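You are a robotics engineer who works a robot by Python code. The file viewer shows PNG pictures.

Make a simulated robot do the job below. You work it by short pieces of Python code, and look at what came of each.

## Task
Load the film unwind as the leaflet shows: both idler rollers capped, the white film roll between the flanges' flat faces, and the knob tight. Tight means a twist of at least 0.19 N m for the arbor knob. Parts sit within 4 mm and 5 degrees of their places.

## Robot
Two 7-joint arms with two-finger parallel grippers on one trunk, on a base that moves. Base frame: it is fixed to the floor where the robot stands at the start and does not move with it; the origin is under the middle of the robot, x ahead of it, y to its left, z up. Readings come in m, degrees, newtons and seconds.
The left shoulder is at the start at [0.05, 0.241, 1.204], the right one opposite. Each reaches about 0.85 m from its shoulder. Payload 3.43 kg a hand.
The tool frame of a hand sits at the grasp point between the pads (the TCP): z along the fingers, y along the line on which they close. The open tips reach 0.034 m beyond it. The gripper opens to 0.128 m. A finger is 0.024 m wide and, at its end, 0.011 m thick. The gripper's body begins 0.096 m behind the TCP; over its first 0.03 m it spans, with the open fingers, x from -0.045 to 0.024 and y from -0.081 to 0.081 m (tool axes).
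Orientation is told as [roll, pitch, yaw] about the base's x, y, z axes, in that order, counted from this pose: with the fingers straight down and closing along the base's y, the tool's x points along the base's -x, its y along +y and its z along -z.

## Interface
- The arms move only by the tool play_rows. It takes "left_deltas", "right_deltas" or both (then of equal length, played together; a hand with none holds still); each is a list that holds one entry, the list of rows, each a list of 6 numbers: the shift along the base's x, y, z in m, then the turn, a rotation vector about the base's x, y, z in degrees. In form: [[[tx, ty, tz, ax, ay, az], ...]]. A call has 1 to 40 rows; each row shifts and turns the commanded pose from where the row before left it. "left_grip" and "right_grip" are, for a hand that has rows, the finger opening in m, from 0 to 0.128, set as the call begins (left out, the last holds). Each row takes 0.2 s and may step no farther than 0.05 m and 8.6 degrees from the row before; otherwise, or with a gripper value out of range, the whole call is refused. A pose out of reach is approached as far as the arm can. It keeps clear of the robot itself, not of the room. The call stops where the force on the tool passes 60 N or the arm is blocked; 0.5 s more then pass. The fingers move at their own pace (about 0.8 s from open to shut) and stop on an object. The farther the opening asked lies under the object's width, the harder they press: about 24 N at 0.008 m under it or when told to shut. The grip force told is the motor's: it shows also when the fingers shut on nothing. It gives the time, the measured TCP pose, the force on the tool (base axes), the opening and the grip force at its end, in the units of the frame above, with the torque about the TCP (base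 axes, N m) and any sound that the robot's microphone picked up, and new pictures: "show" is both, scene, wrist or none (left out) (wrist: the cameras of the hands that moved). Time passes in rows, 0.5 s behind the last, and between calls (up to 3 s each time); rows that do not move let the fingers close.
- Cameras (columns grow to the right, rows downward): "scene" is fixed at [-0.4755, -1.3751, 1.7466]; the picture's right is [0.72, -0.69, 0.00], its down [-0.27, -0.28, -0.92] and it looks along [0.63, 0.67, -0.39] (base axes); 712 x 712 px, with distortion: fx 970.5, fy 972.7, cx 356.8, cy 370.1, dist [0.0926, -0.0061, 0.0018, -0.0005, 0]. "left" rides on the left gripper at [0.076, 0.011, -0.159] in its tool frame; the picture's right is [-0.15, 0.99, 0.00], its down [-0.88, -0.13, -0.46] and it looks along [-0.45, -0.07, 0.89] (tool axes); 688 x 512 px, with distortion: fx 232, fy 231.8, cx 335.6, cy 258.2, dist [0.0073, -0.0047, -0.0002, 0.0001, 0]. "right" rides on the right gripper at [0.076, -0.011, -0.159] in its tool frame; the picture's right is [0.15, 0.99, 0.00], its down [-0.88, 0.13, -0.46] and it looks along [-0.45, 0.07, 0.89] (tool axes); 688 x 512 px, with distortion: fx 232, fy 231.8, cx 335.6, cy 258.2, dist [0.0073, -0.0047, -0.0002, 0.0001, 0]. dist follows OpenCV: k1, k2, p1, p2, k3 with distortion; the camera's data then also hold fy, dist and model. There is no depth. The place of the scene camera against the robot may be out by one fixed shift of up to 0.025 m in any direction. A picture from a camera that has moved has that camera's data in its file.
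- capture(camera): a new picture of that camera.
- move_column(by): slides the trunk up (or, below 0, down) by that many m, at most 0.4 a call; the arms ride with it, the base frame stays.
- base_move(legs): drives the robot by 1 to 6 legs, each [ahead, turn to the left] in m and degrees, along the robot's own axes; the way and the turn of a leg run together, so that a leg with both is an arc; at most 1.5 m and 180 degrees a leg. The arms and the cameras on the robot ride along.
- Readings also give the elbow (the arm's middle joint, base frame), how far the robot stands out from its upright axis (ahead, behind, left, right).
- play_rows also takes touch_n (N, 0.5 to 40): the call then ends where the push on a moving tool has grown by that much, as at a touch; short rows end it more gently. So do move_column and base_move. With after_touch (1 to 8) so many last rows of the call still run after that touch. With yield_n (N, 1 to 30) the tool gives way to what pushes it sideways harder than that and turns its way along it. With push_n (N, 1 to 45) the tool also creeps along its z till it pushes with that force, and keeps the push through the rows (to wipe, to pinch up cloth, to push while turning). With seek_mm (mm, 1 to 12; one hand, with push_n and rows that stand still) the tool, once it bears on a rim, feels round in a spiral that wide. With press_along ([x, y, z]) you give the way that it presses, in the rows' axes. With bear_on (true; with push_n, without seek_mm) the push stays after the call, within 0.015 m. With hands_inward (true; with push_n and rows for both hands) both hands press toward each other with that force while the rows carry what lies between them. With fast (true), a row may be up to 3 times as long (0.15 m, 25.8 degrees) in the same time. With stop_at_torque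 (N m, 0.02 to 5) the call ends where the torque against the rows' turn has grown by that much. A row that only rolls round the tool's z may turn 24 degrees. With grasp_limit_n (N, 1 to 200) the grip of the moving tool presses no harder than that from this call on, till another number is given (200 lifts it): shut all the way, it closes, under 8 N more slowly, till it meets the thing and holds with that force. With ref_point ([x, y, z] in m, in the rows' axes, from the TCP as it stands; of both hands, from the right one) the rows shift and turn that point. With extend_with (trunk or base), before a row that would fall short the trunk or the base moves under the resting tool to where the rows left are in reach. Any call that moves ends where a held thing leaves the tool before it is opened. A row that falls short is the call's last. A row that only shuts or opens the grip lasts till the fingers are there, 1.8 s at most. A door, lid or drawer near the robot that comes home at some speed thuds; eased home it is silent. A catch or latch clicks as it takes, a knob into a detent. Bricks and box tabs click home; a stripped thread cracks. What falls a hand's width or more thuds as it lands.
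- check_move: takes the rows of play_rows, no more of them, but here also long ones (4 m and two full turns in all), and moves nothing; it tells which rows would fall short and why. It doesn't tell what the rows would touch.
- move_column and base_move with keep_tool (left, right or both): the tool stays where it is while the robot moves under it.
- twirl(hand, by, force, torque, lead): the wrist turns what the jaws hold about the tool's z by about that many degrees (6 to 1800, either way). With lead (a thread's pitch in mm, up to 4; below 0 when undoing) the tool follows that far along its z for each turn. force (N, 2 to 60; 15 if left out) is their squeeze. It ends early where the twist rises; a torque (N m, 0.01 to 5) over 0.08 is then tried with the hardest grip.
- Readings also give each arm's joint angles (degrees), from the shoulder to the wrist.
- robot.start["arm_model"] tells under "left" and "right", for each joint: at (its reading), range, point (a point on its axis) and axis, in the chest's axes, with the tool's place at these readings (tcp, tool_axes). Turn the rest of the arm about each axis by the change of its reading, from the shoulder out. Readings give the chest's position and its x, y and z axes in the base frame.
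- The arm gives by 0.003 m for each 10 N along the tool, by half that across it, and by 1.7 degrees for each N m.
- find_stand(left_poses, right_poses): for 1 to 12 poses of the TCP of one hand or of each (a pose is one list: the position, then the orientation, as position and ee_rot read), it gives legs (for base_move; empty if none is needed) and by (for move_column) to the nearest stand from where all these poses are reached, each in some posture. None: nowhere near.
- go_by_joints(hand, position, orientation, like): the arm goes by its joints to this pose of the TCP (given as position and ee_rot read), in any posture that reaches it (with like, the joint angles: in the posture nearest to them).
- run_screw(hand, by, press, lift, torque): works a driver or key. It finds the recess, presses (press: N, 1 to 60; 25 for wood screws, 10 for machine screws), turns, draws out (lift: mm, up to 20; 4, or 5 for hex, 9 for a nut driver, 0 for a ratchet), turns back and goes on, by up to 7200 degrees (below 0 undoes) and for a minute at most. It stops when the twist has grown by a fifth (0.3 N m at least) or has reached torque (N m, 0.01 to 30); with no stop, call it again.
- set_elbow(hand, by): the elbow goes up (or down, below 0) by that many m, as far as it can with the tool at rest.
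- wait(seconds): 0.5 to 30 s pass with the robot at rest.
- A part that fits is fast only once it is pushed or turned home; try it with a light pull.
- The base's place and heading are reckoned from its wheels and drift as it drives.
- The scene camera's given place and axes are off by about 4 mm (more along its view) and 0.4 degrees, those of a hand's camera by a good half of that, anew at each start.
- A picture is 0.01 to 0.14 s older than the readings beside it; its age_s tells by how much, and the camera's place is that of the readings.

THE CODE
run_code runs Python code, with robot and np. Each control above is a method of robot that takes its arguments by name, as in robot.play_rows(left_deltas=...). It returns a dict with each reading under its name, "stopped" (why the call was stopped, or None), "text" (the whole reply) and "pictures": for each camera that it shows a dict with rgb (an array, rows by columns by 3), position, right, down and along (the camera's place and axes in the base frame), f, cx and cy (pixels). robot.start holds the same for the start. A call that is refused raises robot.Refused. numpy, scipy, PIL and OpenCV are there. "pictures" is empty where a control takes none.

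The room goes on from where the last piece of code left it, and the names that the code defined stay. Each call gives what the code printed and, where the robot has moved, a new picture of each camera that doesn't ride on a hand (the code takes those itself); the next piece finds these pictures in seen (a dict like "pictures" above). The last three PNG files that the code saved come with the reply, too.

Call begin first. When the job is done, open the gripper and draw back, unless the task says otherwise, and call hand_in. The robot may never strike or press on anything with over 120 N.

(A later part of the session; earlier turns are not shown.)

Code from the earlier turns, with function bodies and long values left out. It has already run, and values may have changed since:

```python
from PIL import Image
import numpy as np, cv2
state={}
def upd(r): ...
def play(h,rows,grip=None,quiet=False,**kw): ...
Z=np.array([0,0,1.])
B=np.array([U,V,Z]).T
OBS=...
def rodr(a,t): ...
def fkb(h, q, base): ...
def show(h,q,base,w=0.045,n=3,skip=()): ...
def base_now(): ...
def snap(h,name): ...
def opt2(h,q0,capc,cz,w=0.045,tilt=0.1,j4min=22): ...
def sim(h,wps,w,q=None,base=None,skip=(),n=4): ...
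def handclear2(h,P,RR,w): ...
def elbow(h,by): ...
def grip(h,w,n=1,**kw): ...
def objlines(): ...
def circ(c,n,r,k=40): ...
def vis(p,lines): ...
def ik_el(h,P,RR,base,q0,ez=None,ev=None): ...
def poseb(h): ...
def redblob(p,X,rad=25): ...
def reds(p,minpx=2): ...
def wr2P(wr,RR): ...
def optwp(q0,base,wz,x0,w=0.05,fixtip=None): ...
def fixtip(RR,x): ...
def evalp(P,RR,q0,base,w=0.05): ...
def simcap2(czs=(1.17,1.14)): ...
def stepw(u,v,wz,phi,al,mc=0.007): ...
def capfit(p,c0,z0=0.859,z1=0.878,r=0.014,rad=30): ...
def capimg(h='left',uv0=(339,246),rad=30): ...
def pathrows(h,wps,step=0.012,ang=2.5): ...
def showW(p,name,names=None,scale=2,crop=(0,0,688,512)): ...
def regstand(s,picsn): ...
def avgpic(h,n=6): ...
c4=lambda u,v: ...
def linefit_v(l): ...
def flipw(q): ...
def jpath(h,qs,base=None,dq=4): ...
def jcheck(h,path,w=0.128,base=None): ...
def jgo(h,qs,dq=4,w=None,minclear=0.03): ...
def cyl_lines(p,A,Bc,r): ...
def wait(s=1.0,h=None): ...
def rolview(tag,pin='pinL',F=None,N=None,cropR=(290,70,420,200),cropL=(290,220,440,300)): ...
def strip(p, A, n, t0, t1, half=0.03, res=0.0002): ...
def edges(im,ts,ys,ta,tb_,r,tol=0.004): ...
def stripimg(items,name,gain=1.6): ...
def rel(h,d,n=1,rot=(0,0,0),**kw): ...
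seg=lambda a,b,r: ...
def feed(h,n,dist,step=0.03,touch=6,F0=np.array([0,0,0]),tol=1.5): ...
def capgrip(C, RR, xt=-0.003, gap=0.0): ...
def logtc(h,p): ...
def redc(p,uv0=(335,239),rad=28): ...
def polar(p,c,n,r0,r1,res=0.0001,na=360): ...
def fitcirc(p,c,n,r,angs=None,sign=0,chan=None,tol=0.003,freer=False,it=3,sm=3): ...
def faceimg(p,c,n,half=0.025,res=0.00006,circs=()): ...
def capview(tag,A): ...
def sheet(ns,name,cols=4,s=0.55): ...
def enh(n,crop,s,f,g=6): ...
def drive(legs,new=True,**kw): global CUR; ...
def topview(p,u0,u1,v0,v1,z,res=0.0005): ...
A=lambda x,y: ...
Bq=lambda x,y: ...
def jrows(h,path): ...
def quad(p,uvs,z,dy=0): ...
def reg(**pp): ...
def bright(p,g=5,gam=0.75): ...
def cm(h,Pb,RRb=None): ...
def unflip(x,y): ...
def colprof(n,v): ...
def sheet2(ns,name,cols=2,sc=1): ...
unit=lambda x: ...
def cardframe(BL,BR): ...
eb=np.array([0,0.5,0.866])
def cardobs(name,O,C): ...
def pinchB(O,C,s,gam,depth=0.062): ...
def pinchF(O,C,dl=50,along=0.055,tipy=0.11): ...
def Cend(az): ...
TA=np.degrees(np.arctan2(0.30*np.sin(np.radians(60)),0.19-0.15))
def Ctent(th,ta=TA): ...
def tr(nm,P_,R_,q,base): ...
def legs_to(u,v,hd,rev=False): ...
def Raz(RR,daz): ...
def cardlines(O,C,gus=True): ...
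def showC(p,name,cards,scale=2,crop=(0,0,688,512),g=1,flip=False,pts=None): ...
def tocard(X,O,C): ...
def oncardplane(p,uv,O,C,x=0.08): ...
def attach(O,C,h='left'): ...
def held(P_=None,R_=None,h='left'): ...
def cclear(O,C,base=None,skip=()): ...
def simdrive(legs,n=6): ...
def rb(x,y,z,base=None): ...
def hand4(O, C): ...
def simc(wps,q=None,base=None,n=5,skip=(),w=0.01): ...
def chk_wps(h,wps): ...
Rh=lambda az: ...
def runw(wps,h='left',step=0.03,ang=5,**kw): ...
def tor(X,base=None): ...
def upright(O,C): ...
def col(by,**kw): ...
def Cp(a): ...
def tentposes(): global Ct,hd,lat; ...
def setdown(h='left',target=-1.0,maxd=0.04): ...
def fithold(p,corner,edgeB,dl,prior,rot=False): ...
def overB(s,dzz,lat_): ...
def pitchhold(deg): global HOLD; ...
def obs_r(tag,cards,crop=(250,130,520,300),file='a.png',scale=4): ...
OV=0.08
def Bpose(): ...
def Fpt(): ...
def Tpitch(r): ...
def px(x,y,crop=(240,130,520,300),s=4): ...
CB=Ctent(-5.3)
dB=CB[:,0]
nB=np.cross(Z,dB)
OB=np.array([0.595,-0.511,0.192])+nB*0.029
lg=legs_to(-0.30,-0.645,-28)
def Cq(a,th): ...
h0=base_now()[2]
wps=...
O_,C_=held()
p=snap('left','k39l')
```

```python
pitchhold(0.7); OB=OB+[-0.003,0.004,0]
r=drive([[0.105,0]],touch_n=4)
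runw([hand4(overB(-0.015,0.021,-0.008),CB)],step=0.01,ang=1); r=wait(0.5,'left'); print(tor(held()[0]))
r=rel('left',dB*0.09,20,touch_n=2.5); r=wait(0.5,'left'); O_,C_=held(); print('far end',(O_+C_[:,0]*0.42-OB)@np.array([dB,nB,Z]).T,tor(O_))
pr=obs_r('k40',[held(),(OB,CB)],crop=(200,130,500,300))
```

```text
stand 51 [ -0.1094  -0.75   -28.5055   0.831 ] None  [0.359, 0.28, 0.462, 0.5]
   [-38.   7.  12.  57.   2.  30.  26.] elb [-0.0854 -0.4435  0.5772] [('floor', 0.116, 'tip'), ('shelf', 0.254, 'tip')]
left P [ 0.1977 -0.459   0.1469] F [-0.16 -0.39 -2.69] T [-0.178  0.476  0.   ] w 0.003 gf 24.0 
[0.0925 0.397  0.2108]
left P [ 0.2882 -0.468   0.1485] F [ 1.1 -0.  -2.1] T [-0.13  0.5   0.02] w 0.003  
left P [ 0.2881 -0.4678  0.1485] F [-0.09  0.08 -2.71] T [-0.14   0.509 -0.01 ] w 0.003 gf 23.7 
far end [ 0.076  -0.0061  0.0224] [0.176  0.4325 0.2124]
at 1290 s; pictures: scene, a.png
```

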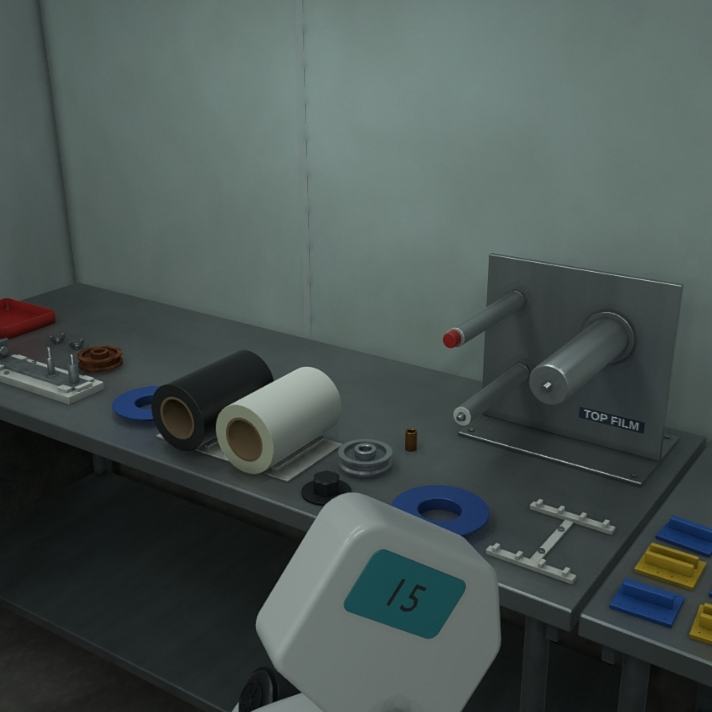

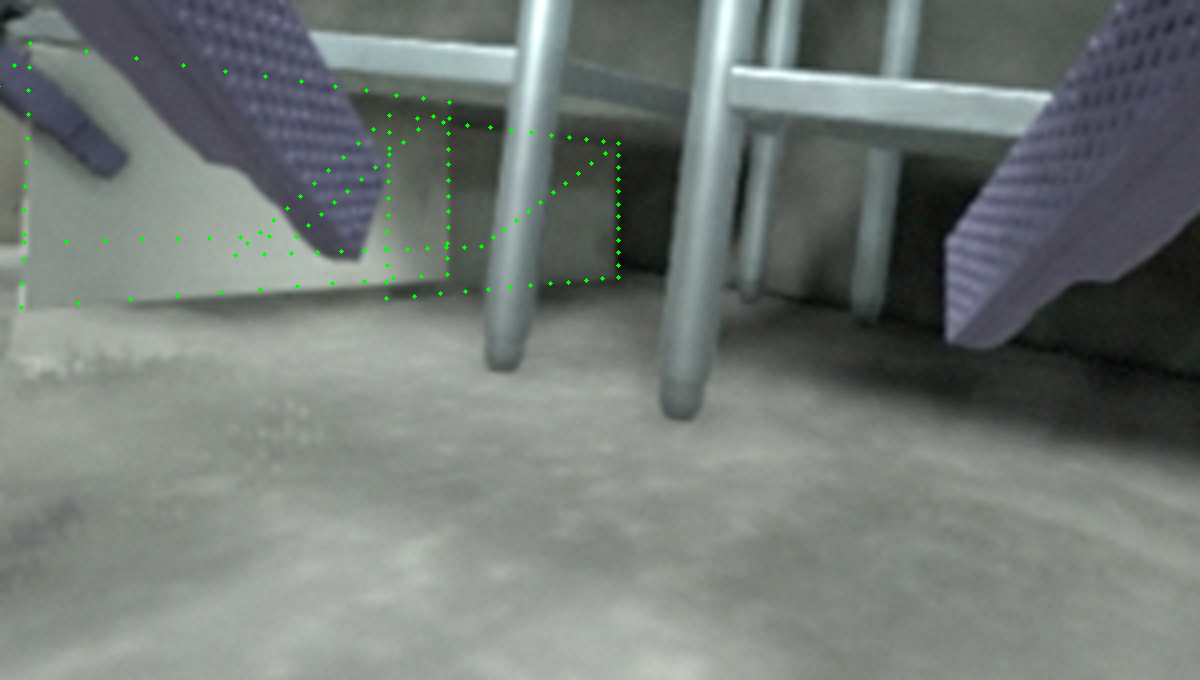

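```python
for k in ('filmB','filmF'): OBS.pop(k,None)
runw([hand4(overB(0.082,0.010,-0.004),CB)],step=0.003,ang=1)
def press(Tt=-0.1,n=6):
    for i in range(n):
        r=robot.wait(seconds=0.5); upd(r); print('  Tp',round(Tpitch(r),2),'F',np.round(B.T@np.array(r['left_mean force']),2))
        if Tpitch(r)<Tt: break
        play('left',[[0,0,0,*map(float,B@np.cross(Z,held()[1][:,0])*0.25)]]*2,quiet=True)
press()
r=rel('left',dB*0.008,14,rot=[0,0,7.5]); r=wait(0.5,'left'); print('F',Fpt())
pr=obs_r('k41',[held(),Bpose()],crop=(200,130,500,300))
```

```text
[-27.  13.   9.  52.   2.  23.  30.] elb [-0.0227 -0.4405  0.5542] [('floor', 0.107, 'tip'), ('shelf', 0.175, 'tip')]
  Tp 0.01 F [ 0.41  0.64 -1.44]
  Tp -0.33 F [ 0.91  1.18 -0.71]
left P [ 0.3014 -0.4658  0.1382] F [ 0.6 -1.1 -1.4] T [-0.16  0.17 -0.52] w 0.003  
left P [ 0.3013 -0.4658  0.1382] F [ 0.03 -0.74 -1.76] T [-0.121  0.107 -0.43 ] w 0.003 gf 23.9 
F [ 1.0199 -0.205   0.0042]
at 1297 s; pictures: scene, a.png
```

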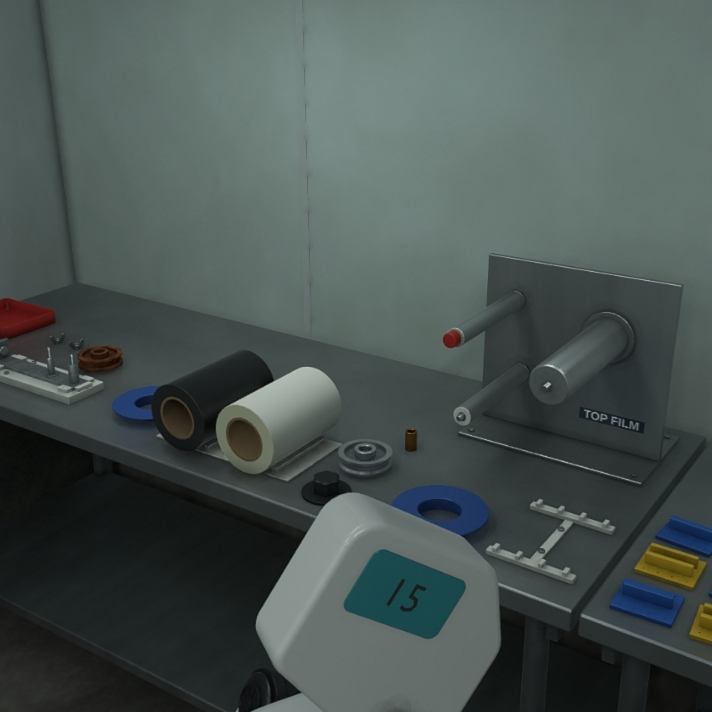

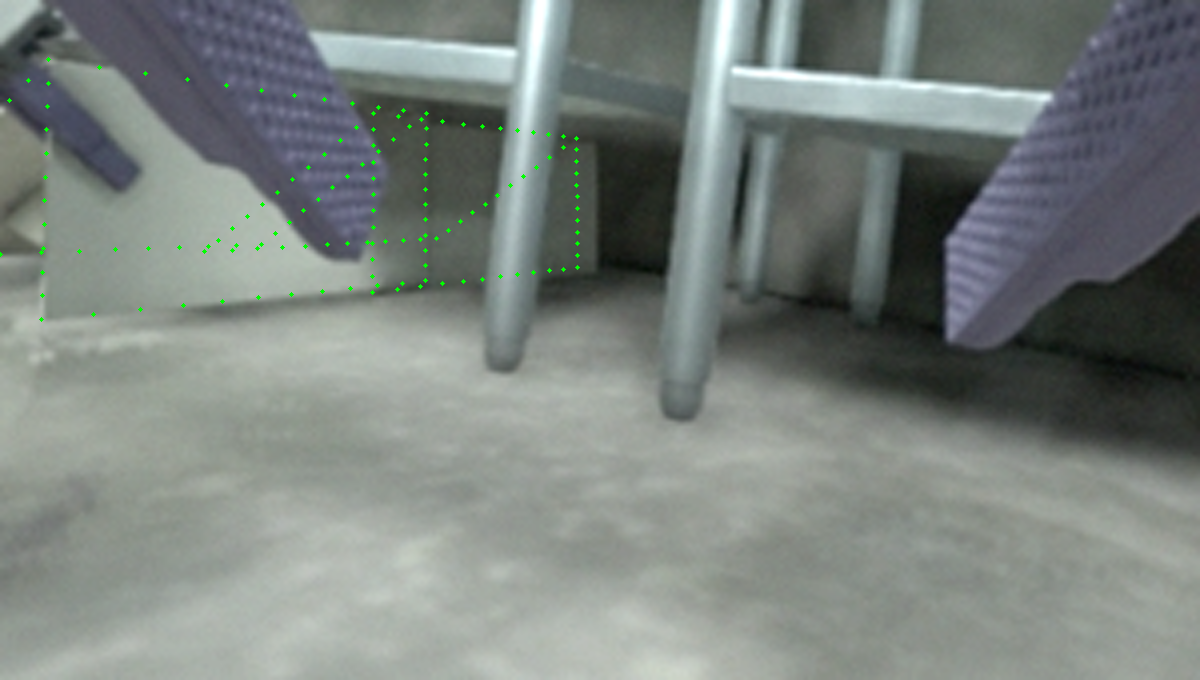

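```python
def ainfo():
    O_,C_=held(); print('O',np.round(O_,4),'az',round(np.degrees(np.arctan2(C_[1,0],C_[0,0])),2),'far z',round((O_+C_[:,0]*0.42)[2],4),'board edge z',round((O_+C_@eb*0.3)[2],4),'flap edge z',round((O_+C_@[0,.19,0])[2],4),np.round(tor(O_),3))
ainfo(); dA=unit(held()[1][:,0]*[1,1,0])
chk_wps('left',[(poseb('left')[0]+dA*0.09,poseb('left')[1]),(poseb('left')[0]+dA*0.115,poseb('left')[1])])
r=rel('left',dA*0.08,20); r=wait(0.5,'left'); ainfo(); print('F',Fpt())
pr=obs_r('k42',[held(),Bpose()],crop=(200,130,500,300))
```

```text
O [ 0.2642 -0.4555  0.2026] az 1.02 far z 0.1989 board edge z 0.0142 flap edge z 0.0149 [0.188 0.437 0.203]
every row is in reach
left P [ 0.3823 -0.4638  0.138 ] F [-0.5 -0.4 -2.2] T [-0.13  0.32  0.08] w 0.003  
left P [ 0.3823 -0.4638  0.138 ] F [ 0.07  0.37 -2.12] T [-0.067  0.32   0.05 ] w 0.003 gf 23.9 
O [ 0.3454 -0.4545  0.2026] az 2.22 far z 0.1971 board edge z 0.0151 flap edge z 0.0148 [0.259 0.477 0.203]
F [ 1.0956 -0.1882  0.0042]
at 1302 s; pictures: scene, a.png
```

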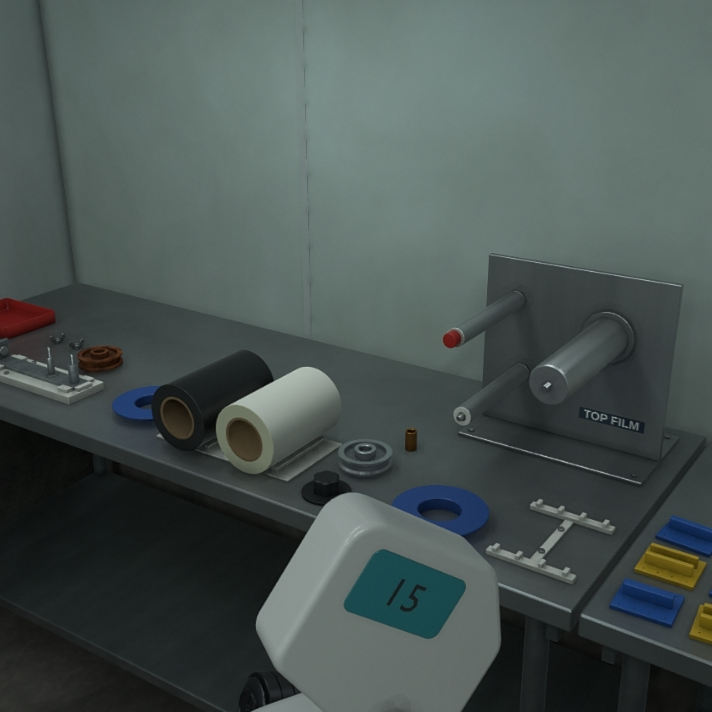

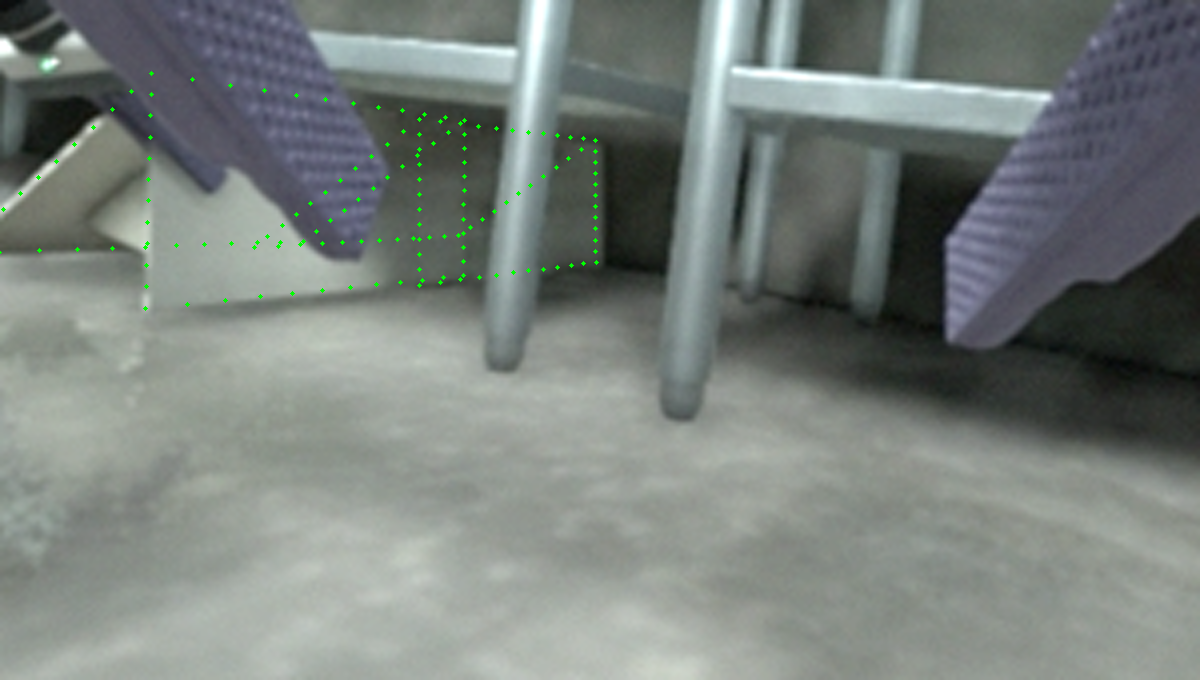

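```python
print(poseb('left')[0])
r=drive([[0.11,0],[-0.425*np.radians(59),-59],[-0.06,0]],keep_tool='left'); r=wait(0.5,'left'); ainfo(); show('left',np.array(state['left_joint angles']),base_now(),0.01)
print(tor(fkb('left',np.array(state['left_joint angles']),base_now())[2][5]))
```

```text
[ 0.3823 -0.4638  0.138 ]
stand 52 [ -0.1678  -0.6602 -57.6814   0.8316] None  [0.359, 0.28, 0.601, 0.501]
left P [ 0.3796 -0.467   0.1376] F [ 0.07 -0.47 -3.01] T [-0.18   0.415 -0.18 ] w 0.003 gf 23.5 
O [ 0.3424 -0.4576  0.2021] az 2.52 far z 0.1976 board edge z 0.0136 flap edge z 0.0144 [0.102 0.54  0.202]
   [-23.   5.  36.  48.  14.  16.  24.] elb [ 0.0388 -0.4633  0.5421] [('floor', 0.104, 'tip'), ('shelf', 0.113, 'finger'), ('leg', 0.252, 'body')]
[0.0194 0.4215 0.2878]
at 1310 s; pictures: scene
```

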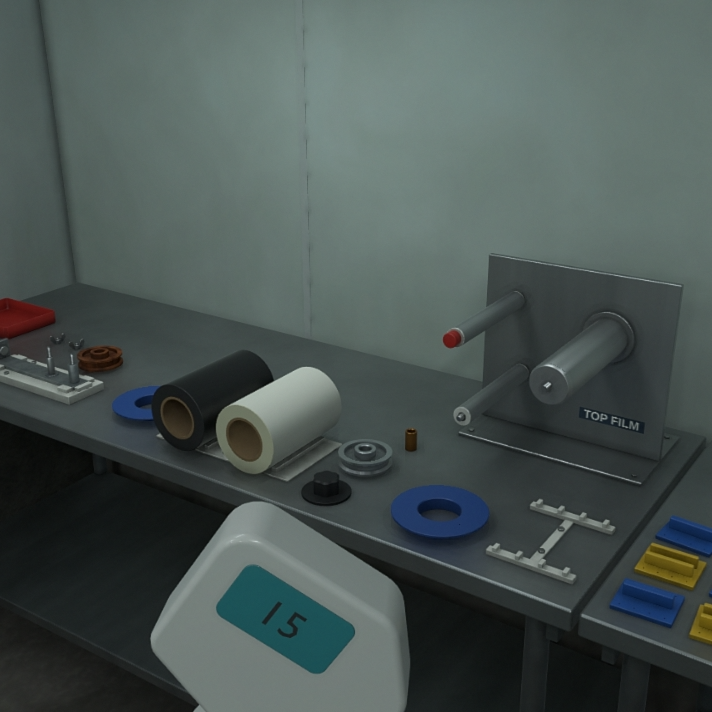

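```python
print(state.get('text','')[:200]); print({k:v for k,v in state.items() if k not in ('pictures','text') and ('reach' in k or 'short' in k or 'stop' in k or 'keep' in k)})
print(list(state.keys()))
```

```text
{'stopped': None, 'right hand out of reach, approached as far as the arm can': 'row 1 (row 1: joint 7 at its end (1 is at the shoulder); short by 0.025 m and 2.0 degrees)', 'stops so far': 2, 'stopped in leg 2': "the robot was blocked (the scanner: something stands in the base's way); the commanded pose is now the measured one", 'stopped in row 1 (left hand)': 'the held thing left the tool; the commanded pose is now the measured one', 'left hand out of reach, approached as far as the arm can': "row 1 (row 1: the arm would meet the robot's body; short by 0.088 m and 0.0 degrees)", 'stopped in row 8 (left hand)': "the force on the tool changed by as much as was asked; the commanded pose now lies on the row's line, as far along as the tool got", 'stopped in row 12 (left hand)': "the force on the tool changed by as much as was asked; the commanded pose now lies on the row's line, as far along as the tool got", 'stopped in row 12 (right hand)': "the force on the tool changed by as much as was asked; the commanded pose now lies on the row's line, as far along as the tool got", 'stopped in row 17 (right hand)': "the force on the tool changed by as much as was asked; the commanded pose now lies on the row's line, as far along as the tool got", 'stopped in row 19 (right hand)': "the force on the tool changed by as much as was asked; the commanded pose now lies on the row's line, as far along as the tool got", 'stopped in row 18 (right hand)': "the force on the tool changed by as much as was asked; the commanded pose now lies on the row's line, as far along as the tool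 got", 'stopped in row 11 (left hand)': "the force on the tool changed by as much as was asked; the commanded pose now lies on the row's line, as far along as the tool got", 'stopped in row 2 (left hand)': "the force on the tool changed by as much as was asked; the commanded pose now lies on the row's line, as far along as the tool got", 'stopped in row 3 (left hand)': "the force on the tool changed by as much as was asked; the commanded pose now lies on the row's line, as far along as the tool got", 'cut short': 'leg 2'}
['stopped', 'clock', 'left_position', 'left_ee_rot', 'left_wrist_force', 'left_ft_torque', 'left_gripper_width', 'left_grip_force', 'left_joint angles', 'left_elbow', 'right_position', 'right_ee_rot', 'right_wrist_force', 'right_ft_torque', 'right_gripper_width', 'right_grip_force', 'right_joint angles', 'right_elbow', 'trunk travel left (down, up)', 'robot x, y, heading', 'stands out', 'chest position', 'chest axes', 'arm_model', "left joints allow a turn about the tool's z of", "right joints allow a turn about the tool's z of", 'right hand out of reach, approached as far as the arm can', 'stops so far', 'stopped in leg 2', 'left_mean force', 'right_mean force', 'heard', 'stopped in row 1 (left hand)', 'left hand out of reach, approached as far as the arm can', 'stopped in row 8 (left hand)', 'stopped in row 12 (left hand)', 'stopped in row 12 (right hand)', 'stopped in row 17 (right hand)', 'stopped in row 19 (right hand)', 'stopped in row 18 (right hand)', 'stopped in row 11 (left hand)', 'stopped in row 2 (left hand)', 'stopped in row 3 (left hand)', 'cut short']
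at 1310 s; pictures: none, as the robot has not moved
```

```python
r=drive([[-0.42*np.radians(29),-29]],keep_tool='left'); print([l for l in r['text'].split('\n') if 'short' in l or 'keep' in l or 'stay' in l]); r=wait(0.5,'left'); ainfo(); show('left',np.array(state['left_joint angles']),base_now(),0.01)
print(tor(fkb('left',np.array(state['left_joint angles']),base_now())[2][5]))
```

```text
stand 53 [ -0.1827  -0.6322 -61.898    0.8298] None  [0.359, 0.28, 0.611, 0.501]
['cut short: leg 1']
left P [ 0.3802 -0.4676  0.1365] F [-0.34 -0.74 -2.17] T [-0.182  0.354 -0.18 ] w 0.003 gf 24.0 
O [ 0.3432 -0.4582  0.2011] az 2.27 far z 0.1957 board edge z 0.013 flap edge z 0.0133 [0.094 0.546 0.201]
   [-22.   4.  40.  48.  15.  14.  22.] elb [ 0.0354 -0.459   0.5375] [('floor', 0.102, 'tip'), ('shelf', 0.114, 'finger'), ('leg', 0.251, 'body')]
[0.021  0.4226 0.2858]
at 1313 s; pictures: scene
```

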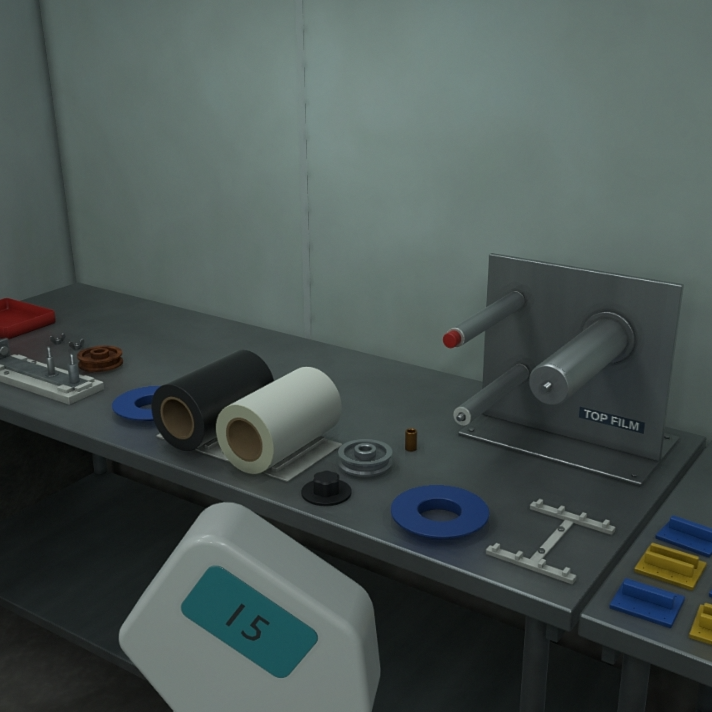

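```python
import inspect
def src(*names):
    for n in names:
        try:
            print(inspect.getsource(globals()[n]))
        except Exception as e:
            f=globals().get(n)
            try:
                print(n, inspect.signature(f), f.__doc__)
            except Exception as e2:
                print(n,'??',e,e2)
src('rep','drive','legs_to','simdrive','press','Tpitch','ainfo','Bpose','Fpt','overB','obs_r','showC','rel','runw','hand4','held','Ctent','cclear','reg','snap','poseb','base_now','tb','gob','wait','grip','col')
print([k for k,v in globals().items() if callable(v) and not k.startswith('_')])
```

```text
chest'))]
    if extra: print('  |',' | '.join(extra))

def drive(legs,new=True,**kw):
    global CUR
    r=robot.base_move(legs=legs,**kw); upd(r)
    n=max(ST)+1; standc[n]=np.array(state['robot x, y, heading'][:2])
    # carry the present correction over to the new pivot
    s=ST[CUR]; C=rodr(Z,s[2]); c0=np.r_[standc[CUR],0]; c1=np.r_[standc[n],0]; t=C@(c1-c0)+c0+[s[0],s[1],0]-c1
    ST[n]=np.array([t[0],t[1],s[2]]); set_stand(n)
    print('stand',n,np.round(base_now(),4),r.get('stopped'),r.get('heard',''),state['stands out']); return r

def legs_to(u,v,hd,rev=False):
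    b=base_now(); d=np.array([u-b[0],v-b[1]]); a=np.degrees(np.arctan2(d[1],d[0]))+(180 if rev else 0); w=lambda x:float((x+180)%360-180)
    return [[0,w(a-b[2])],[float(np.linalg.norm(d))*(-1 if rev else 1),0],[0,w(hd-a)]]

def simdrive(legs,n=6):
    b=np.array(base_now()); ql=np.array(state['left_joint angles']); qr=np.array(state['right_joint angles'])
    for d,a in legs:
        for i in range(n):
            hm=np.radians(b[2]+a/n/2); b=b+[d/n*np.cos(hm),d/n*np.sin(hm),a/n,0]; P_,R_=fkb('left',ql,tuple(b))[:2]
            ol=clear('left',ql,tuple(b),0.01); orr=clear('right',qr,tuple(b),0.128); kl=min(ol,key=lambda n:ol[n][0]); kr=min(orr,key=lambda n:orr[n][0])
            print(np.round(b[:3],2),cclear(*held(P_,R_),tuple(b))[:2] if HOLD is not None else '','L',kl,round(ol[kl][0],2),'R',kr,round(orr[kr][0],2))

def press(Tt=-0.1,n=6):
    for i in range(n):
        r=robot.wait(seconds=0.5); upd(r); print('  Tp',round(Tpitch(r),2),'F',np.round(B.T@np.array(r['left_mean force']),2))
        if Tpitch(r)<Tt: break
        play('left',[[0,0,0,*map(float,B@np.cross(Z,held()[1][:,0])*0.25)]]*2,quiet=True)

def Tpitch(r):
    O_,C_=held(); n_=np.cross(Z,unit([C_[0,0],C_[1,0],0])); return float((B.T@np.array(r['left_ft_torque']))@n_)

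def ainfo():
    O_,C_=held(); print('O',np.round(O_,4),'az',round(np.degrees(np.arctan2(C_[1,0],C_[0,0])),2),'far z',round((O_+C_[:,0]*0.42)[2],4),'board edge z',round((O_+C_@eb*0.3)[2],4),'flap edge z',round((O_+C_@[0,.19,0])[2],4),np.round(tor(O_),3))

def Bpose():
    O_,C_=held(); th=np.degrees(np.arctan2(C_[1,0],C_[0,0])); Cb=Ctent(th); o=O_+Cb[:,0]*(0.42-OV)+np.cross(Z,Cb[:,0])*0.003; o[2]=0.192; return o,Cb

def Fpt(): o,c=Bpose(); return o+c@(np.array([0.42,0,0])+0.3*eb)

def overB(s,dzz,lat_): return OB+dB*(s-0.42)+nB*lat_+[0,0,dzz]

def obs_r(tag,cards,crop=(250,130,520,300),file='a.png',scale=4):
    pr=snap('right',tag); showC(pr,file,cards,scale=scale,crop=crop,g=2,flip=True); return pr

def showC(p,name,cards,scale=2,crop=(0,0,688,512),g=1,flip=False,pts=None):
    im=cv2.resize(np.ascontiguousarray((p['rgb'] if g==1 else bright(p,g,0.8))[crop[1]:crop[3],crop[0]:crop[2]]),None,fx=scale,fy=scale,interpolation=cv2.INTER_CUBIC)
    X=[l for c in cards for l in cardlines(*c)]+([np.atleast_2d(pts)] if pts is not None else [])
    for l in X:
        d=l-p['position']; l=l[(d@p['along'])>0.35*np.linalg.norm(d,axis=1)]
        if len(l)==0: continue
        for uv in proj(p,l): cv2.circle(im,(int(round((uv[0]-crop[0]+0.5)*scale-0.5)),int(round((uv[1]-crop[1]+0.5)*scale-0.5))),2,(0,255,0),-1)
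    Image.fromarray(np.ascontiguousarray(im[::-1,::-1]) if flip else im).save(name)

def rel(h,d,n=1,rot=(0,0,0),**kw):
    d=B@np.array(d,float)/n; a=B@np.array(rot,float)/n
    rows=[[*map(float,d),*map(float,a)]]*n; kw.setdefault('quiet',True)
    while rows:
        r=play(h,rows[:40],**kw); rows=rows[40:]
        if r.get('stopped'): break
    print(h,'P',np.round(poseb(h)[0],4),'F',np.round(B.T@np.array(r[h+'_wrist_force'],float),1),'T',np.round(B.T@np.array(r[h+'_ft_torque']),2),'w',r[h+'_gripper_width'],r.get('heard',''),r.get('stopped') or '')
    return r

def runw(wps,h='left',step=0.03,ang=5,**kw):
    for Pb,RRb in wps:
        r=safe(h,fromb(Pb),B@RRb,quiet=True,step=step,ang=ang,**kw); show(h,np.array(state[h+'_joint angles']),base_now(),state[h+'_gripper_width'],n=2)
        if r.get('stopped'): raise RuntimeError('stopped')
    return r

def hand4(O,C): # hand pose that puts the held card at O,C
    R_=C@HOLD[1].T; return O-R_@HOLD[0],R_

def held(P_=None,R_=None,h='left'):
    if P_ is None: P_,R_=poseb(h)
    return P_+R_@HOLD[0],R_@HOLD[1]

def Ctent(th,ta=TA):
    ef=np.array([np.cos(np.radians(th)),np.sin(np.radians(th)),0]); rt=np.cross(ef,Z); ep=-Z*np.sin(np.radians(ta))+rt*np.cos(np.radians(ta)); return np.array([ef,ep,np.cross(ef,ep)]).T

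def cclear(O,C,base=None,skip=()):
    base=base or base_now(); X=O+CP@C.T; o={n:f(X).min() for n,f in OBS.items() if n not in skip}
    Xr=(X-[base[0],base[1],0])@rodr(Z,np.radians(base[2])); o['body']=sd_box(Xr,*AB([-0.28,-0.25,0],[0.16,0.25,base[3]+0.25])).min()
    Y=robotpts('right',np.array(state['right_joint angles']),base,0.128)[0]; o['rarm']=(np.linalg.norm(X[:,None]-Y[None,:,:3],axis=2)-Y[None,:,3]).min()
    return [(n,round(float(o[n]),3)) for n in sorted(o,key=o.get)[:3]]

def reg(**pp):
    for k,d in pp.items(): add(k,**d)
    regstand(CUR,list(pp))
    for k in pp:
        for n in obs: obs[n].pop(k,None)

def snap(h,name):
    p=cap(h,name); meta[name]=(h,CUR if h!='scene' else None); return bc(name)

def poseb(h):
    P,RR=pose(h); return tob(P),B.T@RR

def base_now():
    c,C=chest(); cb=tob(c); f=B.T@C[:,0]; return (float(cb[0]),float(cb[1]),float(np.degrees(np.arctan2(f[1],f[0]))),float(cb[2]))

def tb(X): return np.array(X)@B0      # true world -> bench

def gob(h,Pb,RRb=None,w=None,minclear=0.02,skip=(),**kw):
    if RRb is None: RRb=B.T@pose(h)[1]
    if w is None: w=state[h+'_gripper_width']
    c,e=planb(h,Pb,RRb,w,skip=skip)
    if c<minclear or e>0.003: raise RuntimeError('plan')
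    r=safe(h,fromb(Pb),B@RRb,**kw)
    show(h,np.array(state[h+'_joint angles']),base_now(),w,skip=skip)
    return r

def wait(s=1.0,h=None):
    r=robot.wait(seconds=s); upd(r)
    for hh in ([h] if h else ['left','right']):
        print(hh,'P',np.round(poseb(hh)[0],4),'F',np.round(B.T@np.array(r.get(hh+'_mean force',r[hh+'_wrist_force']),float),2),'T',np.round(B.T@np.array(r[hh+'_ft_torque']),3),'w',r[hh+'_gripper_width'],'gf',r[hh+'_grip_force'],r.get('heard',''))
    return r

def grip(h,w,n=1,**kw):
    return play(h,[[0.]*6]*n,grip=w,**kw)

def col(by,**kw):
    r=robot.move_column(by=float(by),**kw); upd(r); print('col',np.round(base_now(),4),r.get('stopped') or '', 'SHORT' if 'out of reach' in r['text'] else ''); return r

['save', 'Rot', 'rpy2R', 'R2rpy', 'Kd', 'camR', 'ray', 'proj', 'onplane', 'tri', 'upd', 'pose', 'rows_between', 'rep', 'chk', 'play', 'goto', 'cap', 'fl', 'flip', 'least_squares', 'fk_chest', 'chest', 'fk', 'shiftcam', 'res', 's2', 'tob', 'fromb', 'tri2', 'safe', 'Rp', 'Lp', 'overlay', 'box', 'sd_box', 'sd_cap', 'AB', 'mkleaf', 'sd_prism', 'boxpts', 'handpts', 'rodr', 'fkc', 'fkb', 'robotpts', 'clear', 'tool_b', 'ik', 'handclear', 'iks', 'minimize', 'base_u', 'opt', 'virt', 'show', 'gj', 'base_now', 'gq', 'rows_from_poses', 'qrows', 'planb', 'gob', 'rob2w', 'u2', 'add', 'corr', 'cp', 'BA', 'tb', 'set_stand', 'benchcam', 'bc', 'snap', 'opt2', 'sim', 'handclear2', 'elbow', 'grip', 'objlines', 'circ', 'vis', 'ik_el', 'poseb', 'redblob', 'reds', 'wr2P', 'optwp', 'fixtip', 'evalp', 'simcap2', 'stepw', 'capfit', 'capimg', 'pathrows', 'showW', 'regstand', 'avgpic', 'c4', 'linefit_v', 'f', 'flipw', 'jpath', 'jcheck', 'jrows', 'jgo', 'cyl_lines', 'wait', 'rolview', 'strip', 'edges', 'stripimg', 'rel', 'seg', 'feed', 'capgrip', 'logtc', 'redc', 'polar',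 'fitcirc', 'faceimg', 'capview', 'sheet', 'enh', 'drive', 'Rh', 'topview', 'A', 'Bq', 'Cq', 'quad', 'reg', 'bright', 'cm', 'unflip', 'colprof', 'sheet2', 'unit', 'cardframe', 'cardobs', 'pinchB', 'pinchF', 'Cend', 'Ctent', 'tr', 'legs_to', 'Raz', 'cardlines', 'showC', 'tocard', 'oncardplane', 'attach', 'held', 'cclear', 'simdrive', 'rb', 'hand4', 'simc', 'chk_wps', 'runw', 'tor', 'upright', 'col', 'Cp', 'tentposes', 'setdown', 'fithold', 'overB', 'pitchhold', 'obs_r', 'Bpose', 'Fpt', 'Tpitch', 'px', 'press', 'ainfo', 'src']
at 1313 s; pictures: none, as the robot has not moved
```

```python
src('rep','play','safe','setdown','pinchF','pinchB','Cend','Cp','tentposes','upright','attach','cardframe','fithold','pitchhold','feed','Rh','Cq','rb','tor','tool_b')
print(base_now()); ainfo(); print(Bpose(), Fpt(), 'TA',TA,'eb',eb,'OV',OV)
```

```text
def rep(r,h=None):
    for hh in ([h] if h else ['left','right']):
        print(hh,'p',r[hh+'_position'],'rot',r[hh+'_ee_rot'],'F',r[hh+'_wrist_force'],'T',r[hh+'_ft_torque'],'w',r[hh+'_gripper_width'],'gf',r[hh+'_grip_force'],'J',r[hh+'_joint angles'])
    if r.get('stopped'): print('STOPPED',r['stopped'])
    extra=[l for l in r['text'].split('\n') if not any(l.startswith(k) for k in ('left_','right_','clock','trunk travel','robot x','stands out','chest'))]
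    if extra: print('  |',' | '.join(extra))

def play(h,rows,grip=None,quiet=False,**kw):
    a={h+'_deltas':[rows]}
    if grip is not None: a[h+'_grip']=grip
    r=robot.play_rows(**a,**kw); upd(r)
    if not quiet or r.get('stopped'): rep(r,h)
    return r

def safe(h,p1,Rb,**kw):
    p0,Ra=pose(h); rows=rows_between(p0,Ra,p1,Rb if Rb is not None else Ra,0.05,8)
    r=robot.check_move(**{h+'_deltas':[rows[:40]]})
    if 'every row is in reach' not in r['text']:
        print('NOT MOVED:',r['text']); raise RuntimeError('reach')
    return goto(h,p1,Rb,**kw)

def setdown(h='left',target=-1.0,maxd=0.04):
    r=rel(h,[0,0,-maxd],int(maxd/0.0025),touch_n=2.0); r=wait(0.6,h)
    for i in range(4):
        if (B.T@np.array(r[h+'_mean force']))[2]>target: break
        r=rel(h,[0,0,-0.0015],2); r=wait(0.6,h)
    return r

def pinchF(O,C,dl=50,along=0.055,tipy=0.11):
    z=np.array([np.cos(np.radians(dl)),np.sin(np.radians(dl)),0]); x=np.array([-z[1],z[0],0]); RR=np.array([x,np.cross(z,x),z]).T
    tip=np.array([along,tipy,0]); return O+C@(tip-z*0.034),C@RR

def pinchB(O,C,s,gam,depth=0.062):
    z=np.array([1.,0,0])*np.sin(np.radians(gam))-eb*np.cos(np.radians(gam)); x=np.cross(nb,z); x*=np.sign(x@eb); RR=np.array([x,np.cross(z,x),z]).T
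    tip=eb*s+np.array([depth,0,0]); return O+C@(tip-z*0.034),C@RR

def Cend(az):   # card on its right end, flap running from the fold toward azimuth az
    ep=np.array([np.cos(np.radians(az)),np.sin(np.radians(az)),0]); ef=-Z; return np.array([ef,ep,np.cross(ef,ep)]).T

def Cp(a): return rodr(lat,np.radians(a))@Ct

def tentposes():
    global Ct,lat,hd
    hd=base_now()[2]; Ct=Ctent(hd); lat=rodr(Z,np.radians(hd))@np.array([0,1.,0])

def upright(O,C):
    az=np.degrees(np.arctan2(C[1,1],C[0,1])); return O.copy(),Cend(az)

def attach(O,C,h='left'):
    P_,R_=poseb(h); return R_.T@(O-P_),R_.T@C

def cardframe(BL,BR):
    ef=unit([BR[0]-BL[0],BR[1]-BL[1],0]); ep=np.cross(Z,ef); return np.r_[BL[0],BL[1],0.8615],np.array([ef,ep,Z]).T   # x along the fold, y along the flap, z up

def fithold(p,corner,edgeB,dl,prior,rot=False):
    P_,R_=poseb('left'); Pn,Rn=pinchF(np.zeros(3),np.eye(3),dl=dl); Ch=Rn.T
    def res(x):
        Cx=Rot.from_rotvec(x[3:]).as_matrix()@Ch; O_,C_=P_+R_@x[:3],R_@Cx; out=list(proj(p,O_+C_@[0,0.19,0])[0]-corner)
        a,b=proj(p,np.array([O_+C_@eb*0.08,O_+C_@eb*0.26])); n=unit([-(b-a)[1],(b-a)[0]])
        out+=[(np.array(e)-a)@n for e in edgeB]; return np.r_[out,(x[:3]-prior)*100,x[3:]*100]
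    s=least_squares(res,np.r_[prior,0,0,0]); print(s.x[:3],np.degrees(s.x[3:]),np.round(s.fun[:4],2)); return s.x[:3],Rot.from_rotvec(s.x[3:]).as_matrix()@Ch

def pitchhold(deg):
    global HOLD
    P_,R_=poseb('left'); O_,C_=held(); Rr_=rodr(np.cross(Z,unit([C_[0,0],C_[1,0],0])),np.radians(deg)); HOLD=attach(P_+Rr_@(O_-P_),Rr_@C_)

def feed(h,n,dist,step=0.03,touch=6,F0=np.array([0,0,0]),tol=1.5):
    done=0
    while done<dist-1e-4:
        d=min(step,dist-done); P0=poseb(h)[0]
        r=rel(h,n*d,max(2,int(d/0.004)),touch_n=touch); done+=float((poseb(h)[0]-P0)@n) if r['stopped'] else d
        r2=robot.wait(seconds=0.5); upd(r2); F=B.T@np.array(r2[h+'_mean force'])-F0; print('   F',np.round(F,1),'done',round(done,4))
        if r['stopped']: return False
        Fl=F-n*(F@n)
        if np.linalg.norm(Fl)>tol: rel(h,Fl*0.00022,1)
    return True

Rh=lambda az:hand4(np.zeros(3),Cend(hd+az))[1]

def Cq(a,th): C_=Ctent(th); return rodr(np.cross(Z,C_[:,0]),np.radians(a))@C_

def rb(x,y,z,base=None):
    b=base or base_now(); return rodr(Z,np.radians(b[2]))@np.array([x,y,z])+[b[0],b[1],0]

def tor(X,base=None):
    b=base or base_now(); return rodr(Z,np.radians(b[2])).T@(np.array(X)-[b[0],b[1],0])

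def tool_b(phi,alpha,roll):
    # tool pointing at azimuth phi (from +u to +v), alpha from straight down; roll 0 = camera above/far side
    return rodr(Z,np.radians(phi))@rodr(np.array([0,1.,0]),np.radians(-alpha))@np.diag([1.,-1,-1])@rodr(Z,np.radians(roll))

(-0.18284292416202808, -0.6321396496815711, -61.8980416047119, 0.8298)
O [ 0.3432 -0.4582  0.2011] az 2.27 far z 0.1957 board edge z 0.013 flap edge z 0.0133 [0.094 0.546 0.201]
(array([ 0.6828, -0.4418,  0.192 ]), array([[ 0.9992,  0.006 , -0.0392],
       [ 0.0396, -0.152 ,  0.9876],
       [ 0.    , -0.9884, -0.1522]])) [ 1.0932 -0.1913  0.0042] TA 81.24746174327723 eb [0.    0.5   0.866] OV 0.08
at 1313 s; pictures: none, as the robot has not moved
```

```python
pl=snap('left','c1L'); pr=snap('right','c1R')
showC(pl,'a.png',[held(),Bpose()],scale=2,g=2,flip=True)
showC(pr,'b.png',[held(),Bpose()],scale=2,g=2,flip=True)
ps=snap('scene','c1S'); Image.fromarray(ps['rgb']).save('c.png')
print(state['left_joint angles'],state['right_joint angles'],state['stands out'])
```

```text
[-21.7, 3.7, 40.3, 47.7, 15.1, 14.3, 21.8] [4.5, 42.8, -77.2, 54.5, 26.5, 43.9, 6.6] [0.359, 0.28, 0.61, 0.501]
at 1313 s; pictures: a.png, b.png, c.png
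```

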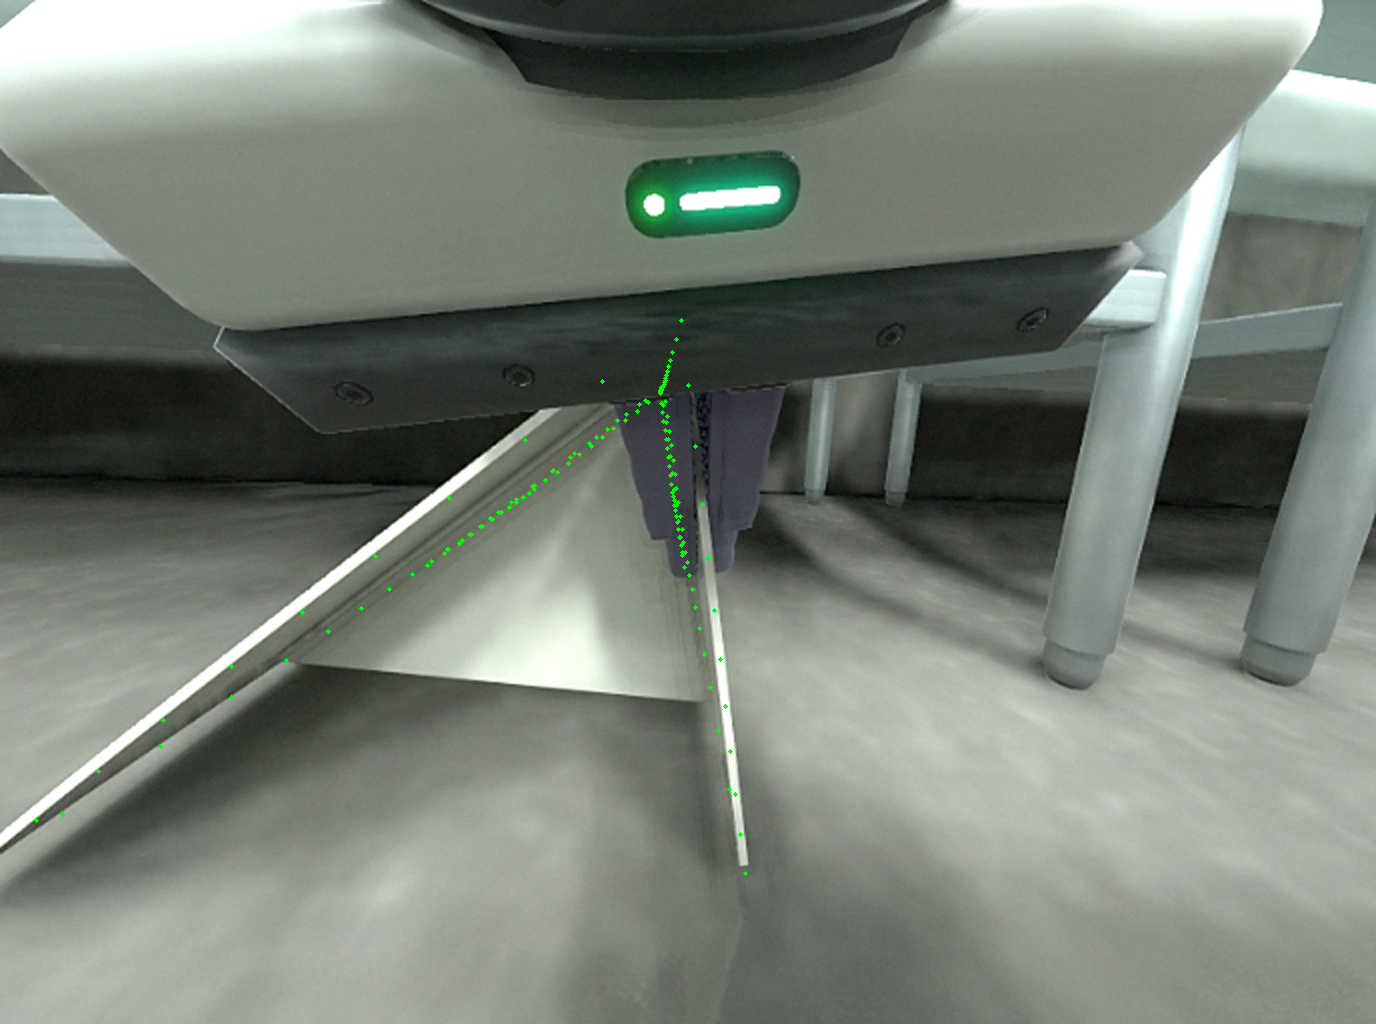

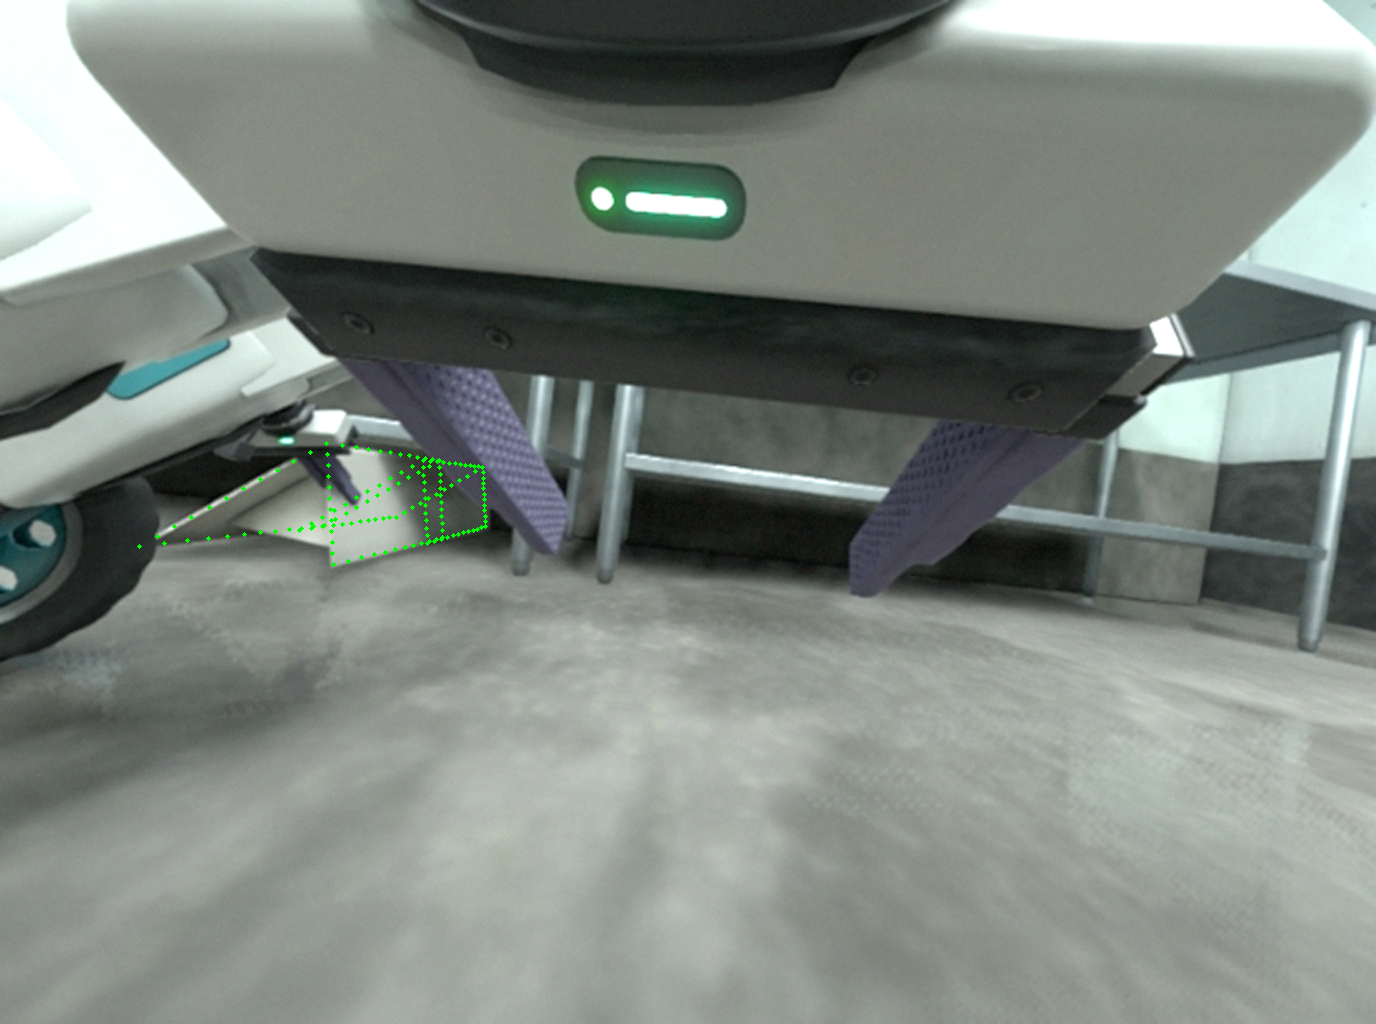

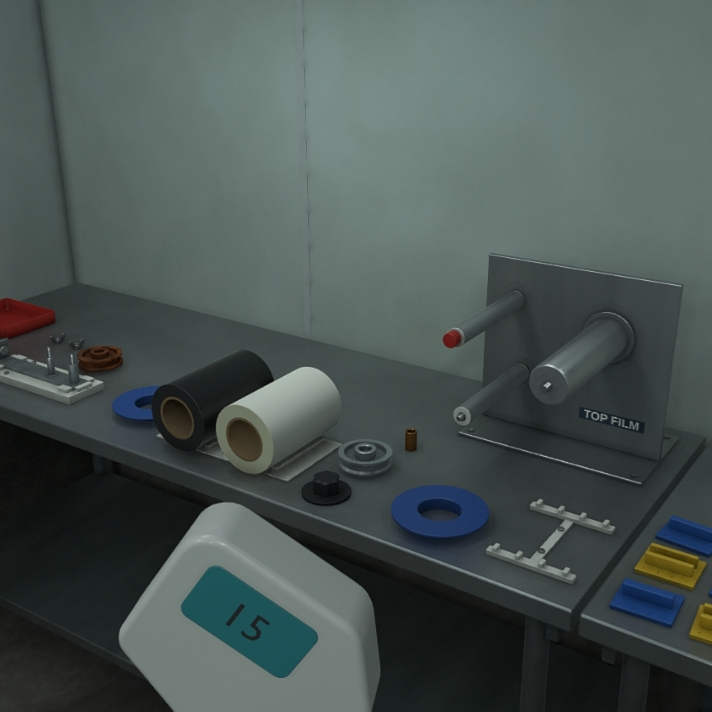

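```python
O_,C_=held(); d_=unit([C_[0,0],C_[1,0],0])
r=wait(0.6,'left')
r=rel('left',d_*0.012,5,touch_n=5); r=wait(0.6,'left'); ainfo(); print('Tp',Tpitch(r))
r=rel('left',[0,0,-0.003],3,touch_n=3); r=wait(0.6,'left'); ainfo(); print('Tp',Tpitch(r))
simdrive([[0.42*np.radians(20),20],[0,45]],n=5)
```

```text
left P [ 0.3807 -0.4664  0.1366] F [-0.04 -0.61 -2.42] T [-0.194  0.448 -0.21 ] w 0.003 gf 24.4 
left P [ 0.3922 -0.466   0.1382] F [-1.8 -0.3 -3.3] T [-0.2   0.39 -0.13] w 0.003  
left P [ 0.3923 -0.466   0.138 ] F [-0.07 -0.42 -2.45] T [-0.223  0.454  0.01 ] w 0.003 gf 24.3 
O [ 0.3553 -0.4568  0.2026] az 2.35 far z 0.1972 board edge z 0.0148 flap edge z 0.0148 [0.099 0.557 0.203]
Tp 0.46305706810920433
left P [ 0.3906 -0.467   0.1336] F [-0.4 -0.2 -2.1] T [-0.24  0.33 -0.05] w 0.003  
left P [ 0.3906 -0.4669  0.1336] F [ 0.23 -0.23 -2.1 ] T [-0.094  0.285  0.08 ] w 0.003 gf 23.7 
O [ 0.3533 -0.4577  0.1981] az 2.35 far z 0.1941 board edge z 0.0104 flap edge z 0.0103 [0.099 0.555 0.198]
Tp 0.2885426413329761
[ -0.17  -0.66 -57.9 ] [('floor', 0.008), ('shelf', 0.038)] L floor 0.1 R floor 0.16
[ -0.15  -0.68 -53.9 ] [('floor', 0.008), ('shelf', 0.038)] L floor 0.1 R floor 0.16
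[ -0.13  -0.7  -49.9 ] [('floor', 0.008), ('shelf', 0.038)] L floor 0.1 R floor 0.16
[ -0.11  -0.73 -45.9 ] [('floor', 0.008), ('shelf', 0.038)] L floor 0.1 R floor 0.16
[ -0.09  -0.75 -41.9 ] [('floor', 0.008), ('shelf', 0.038)] L floor 0.1 R floor 0.16
[ -0.09  -0.75 -32.9 ] [('floor', 0.008), ('shelf', 0.038)] L floor 0.1 R floor 0.16
[ -0.09  -0.75 -23.9 ] [('floor', 0.008), ('shelf', 0.039)] L floor 0.1 R floor 0.16
[ -0.09  -0.75 -14.9 ] [('floor', 0.008), ('shelf', 0.06)] L floor 0.1 R floor 0.16
[-0.09 -0.75 -5.9 ] [('floor', 0.008), ('shelf', 0.186)] L floor 0.1 R floor 0.16
[-0.09 -0.75  3.1 ] [('floor', 0.008), ('body', 0.294)] L floor 0.1 R floor 0.16
at 1317 s; pictures: scene
```

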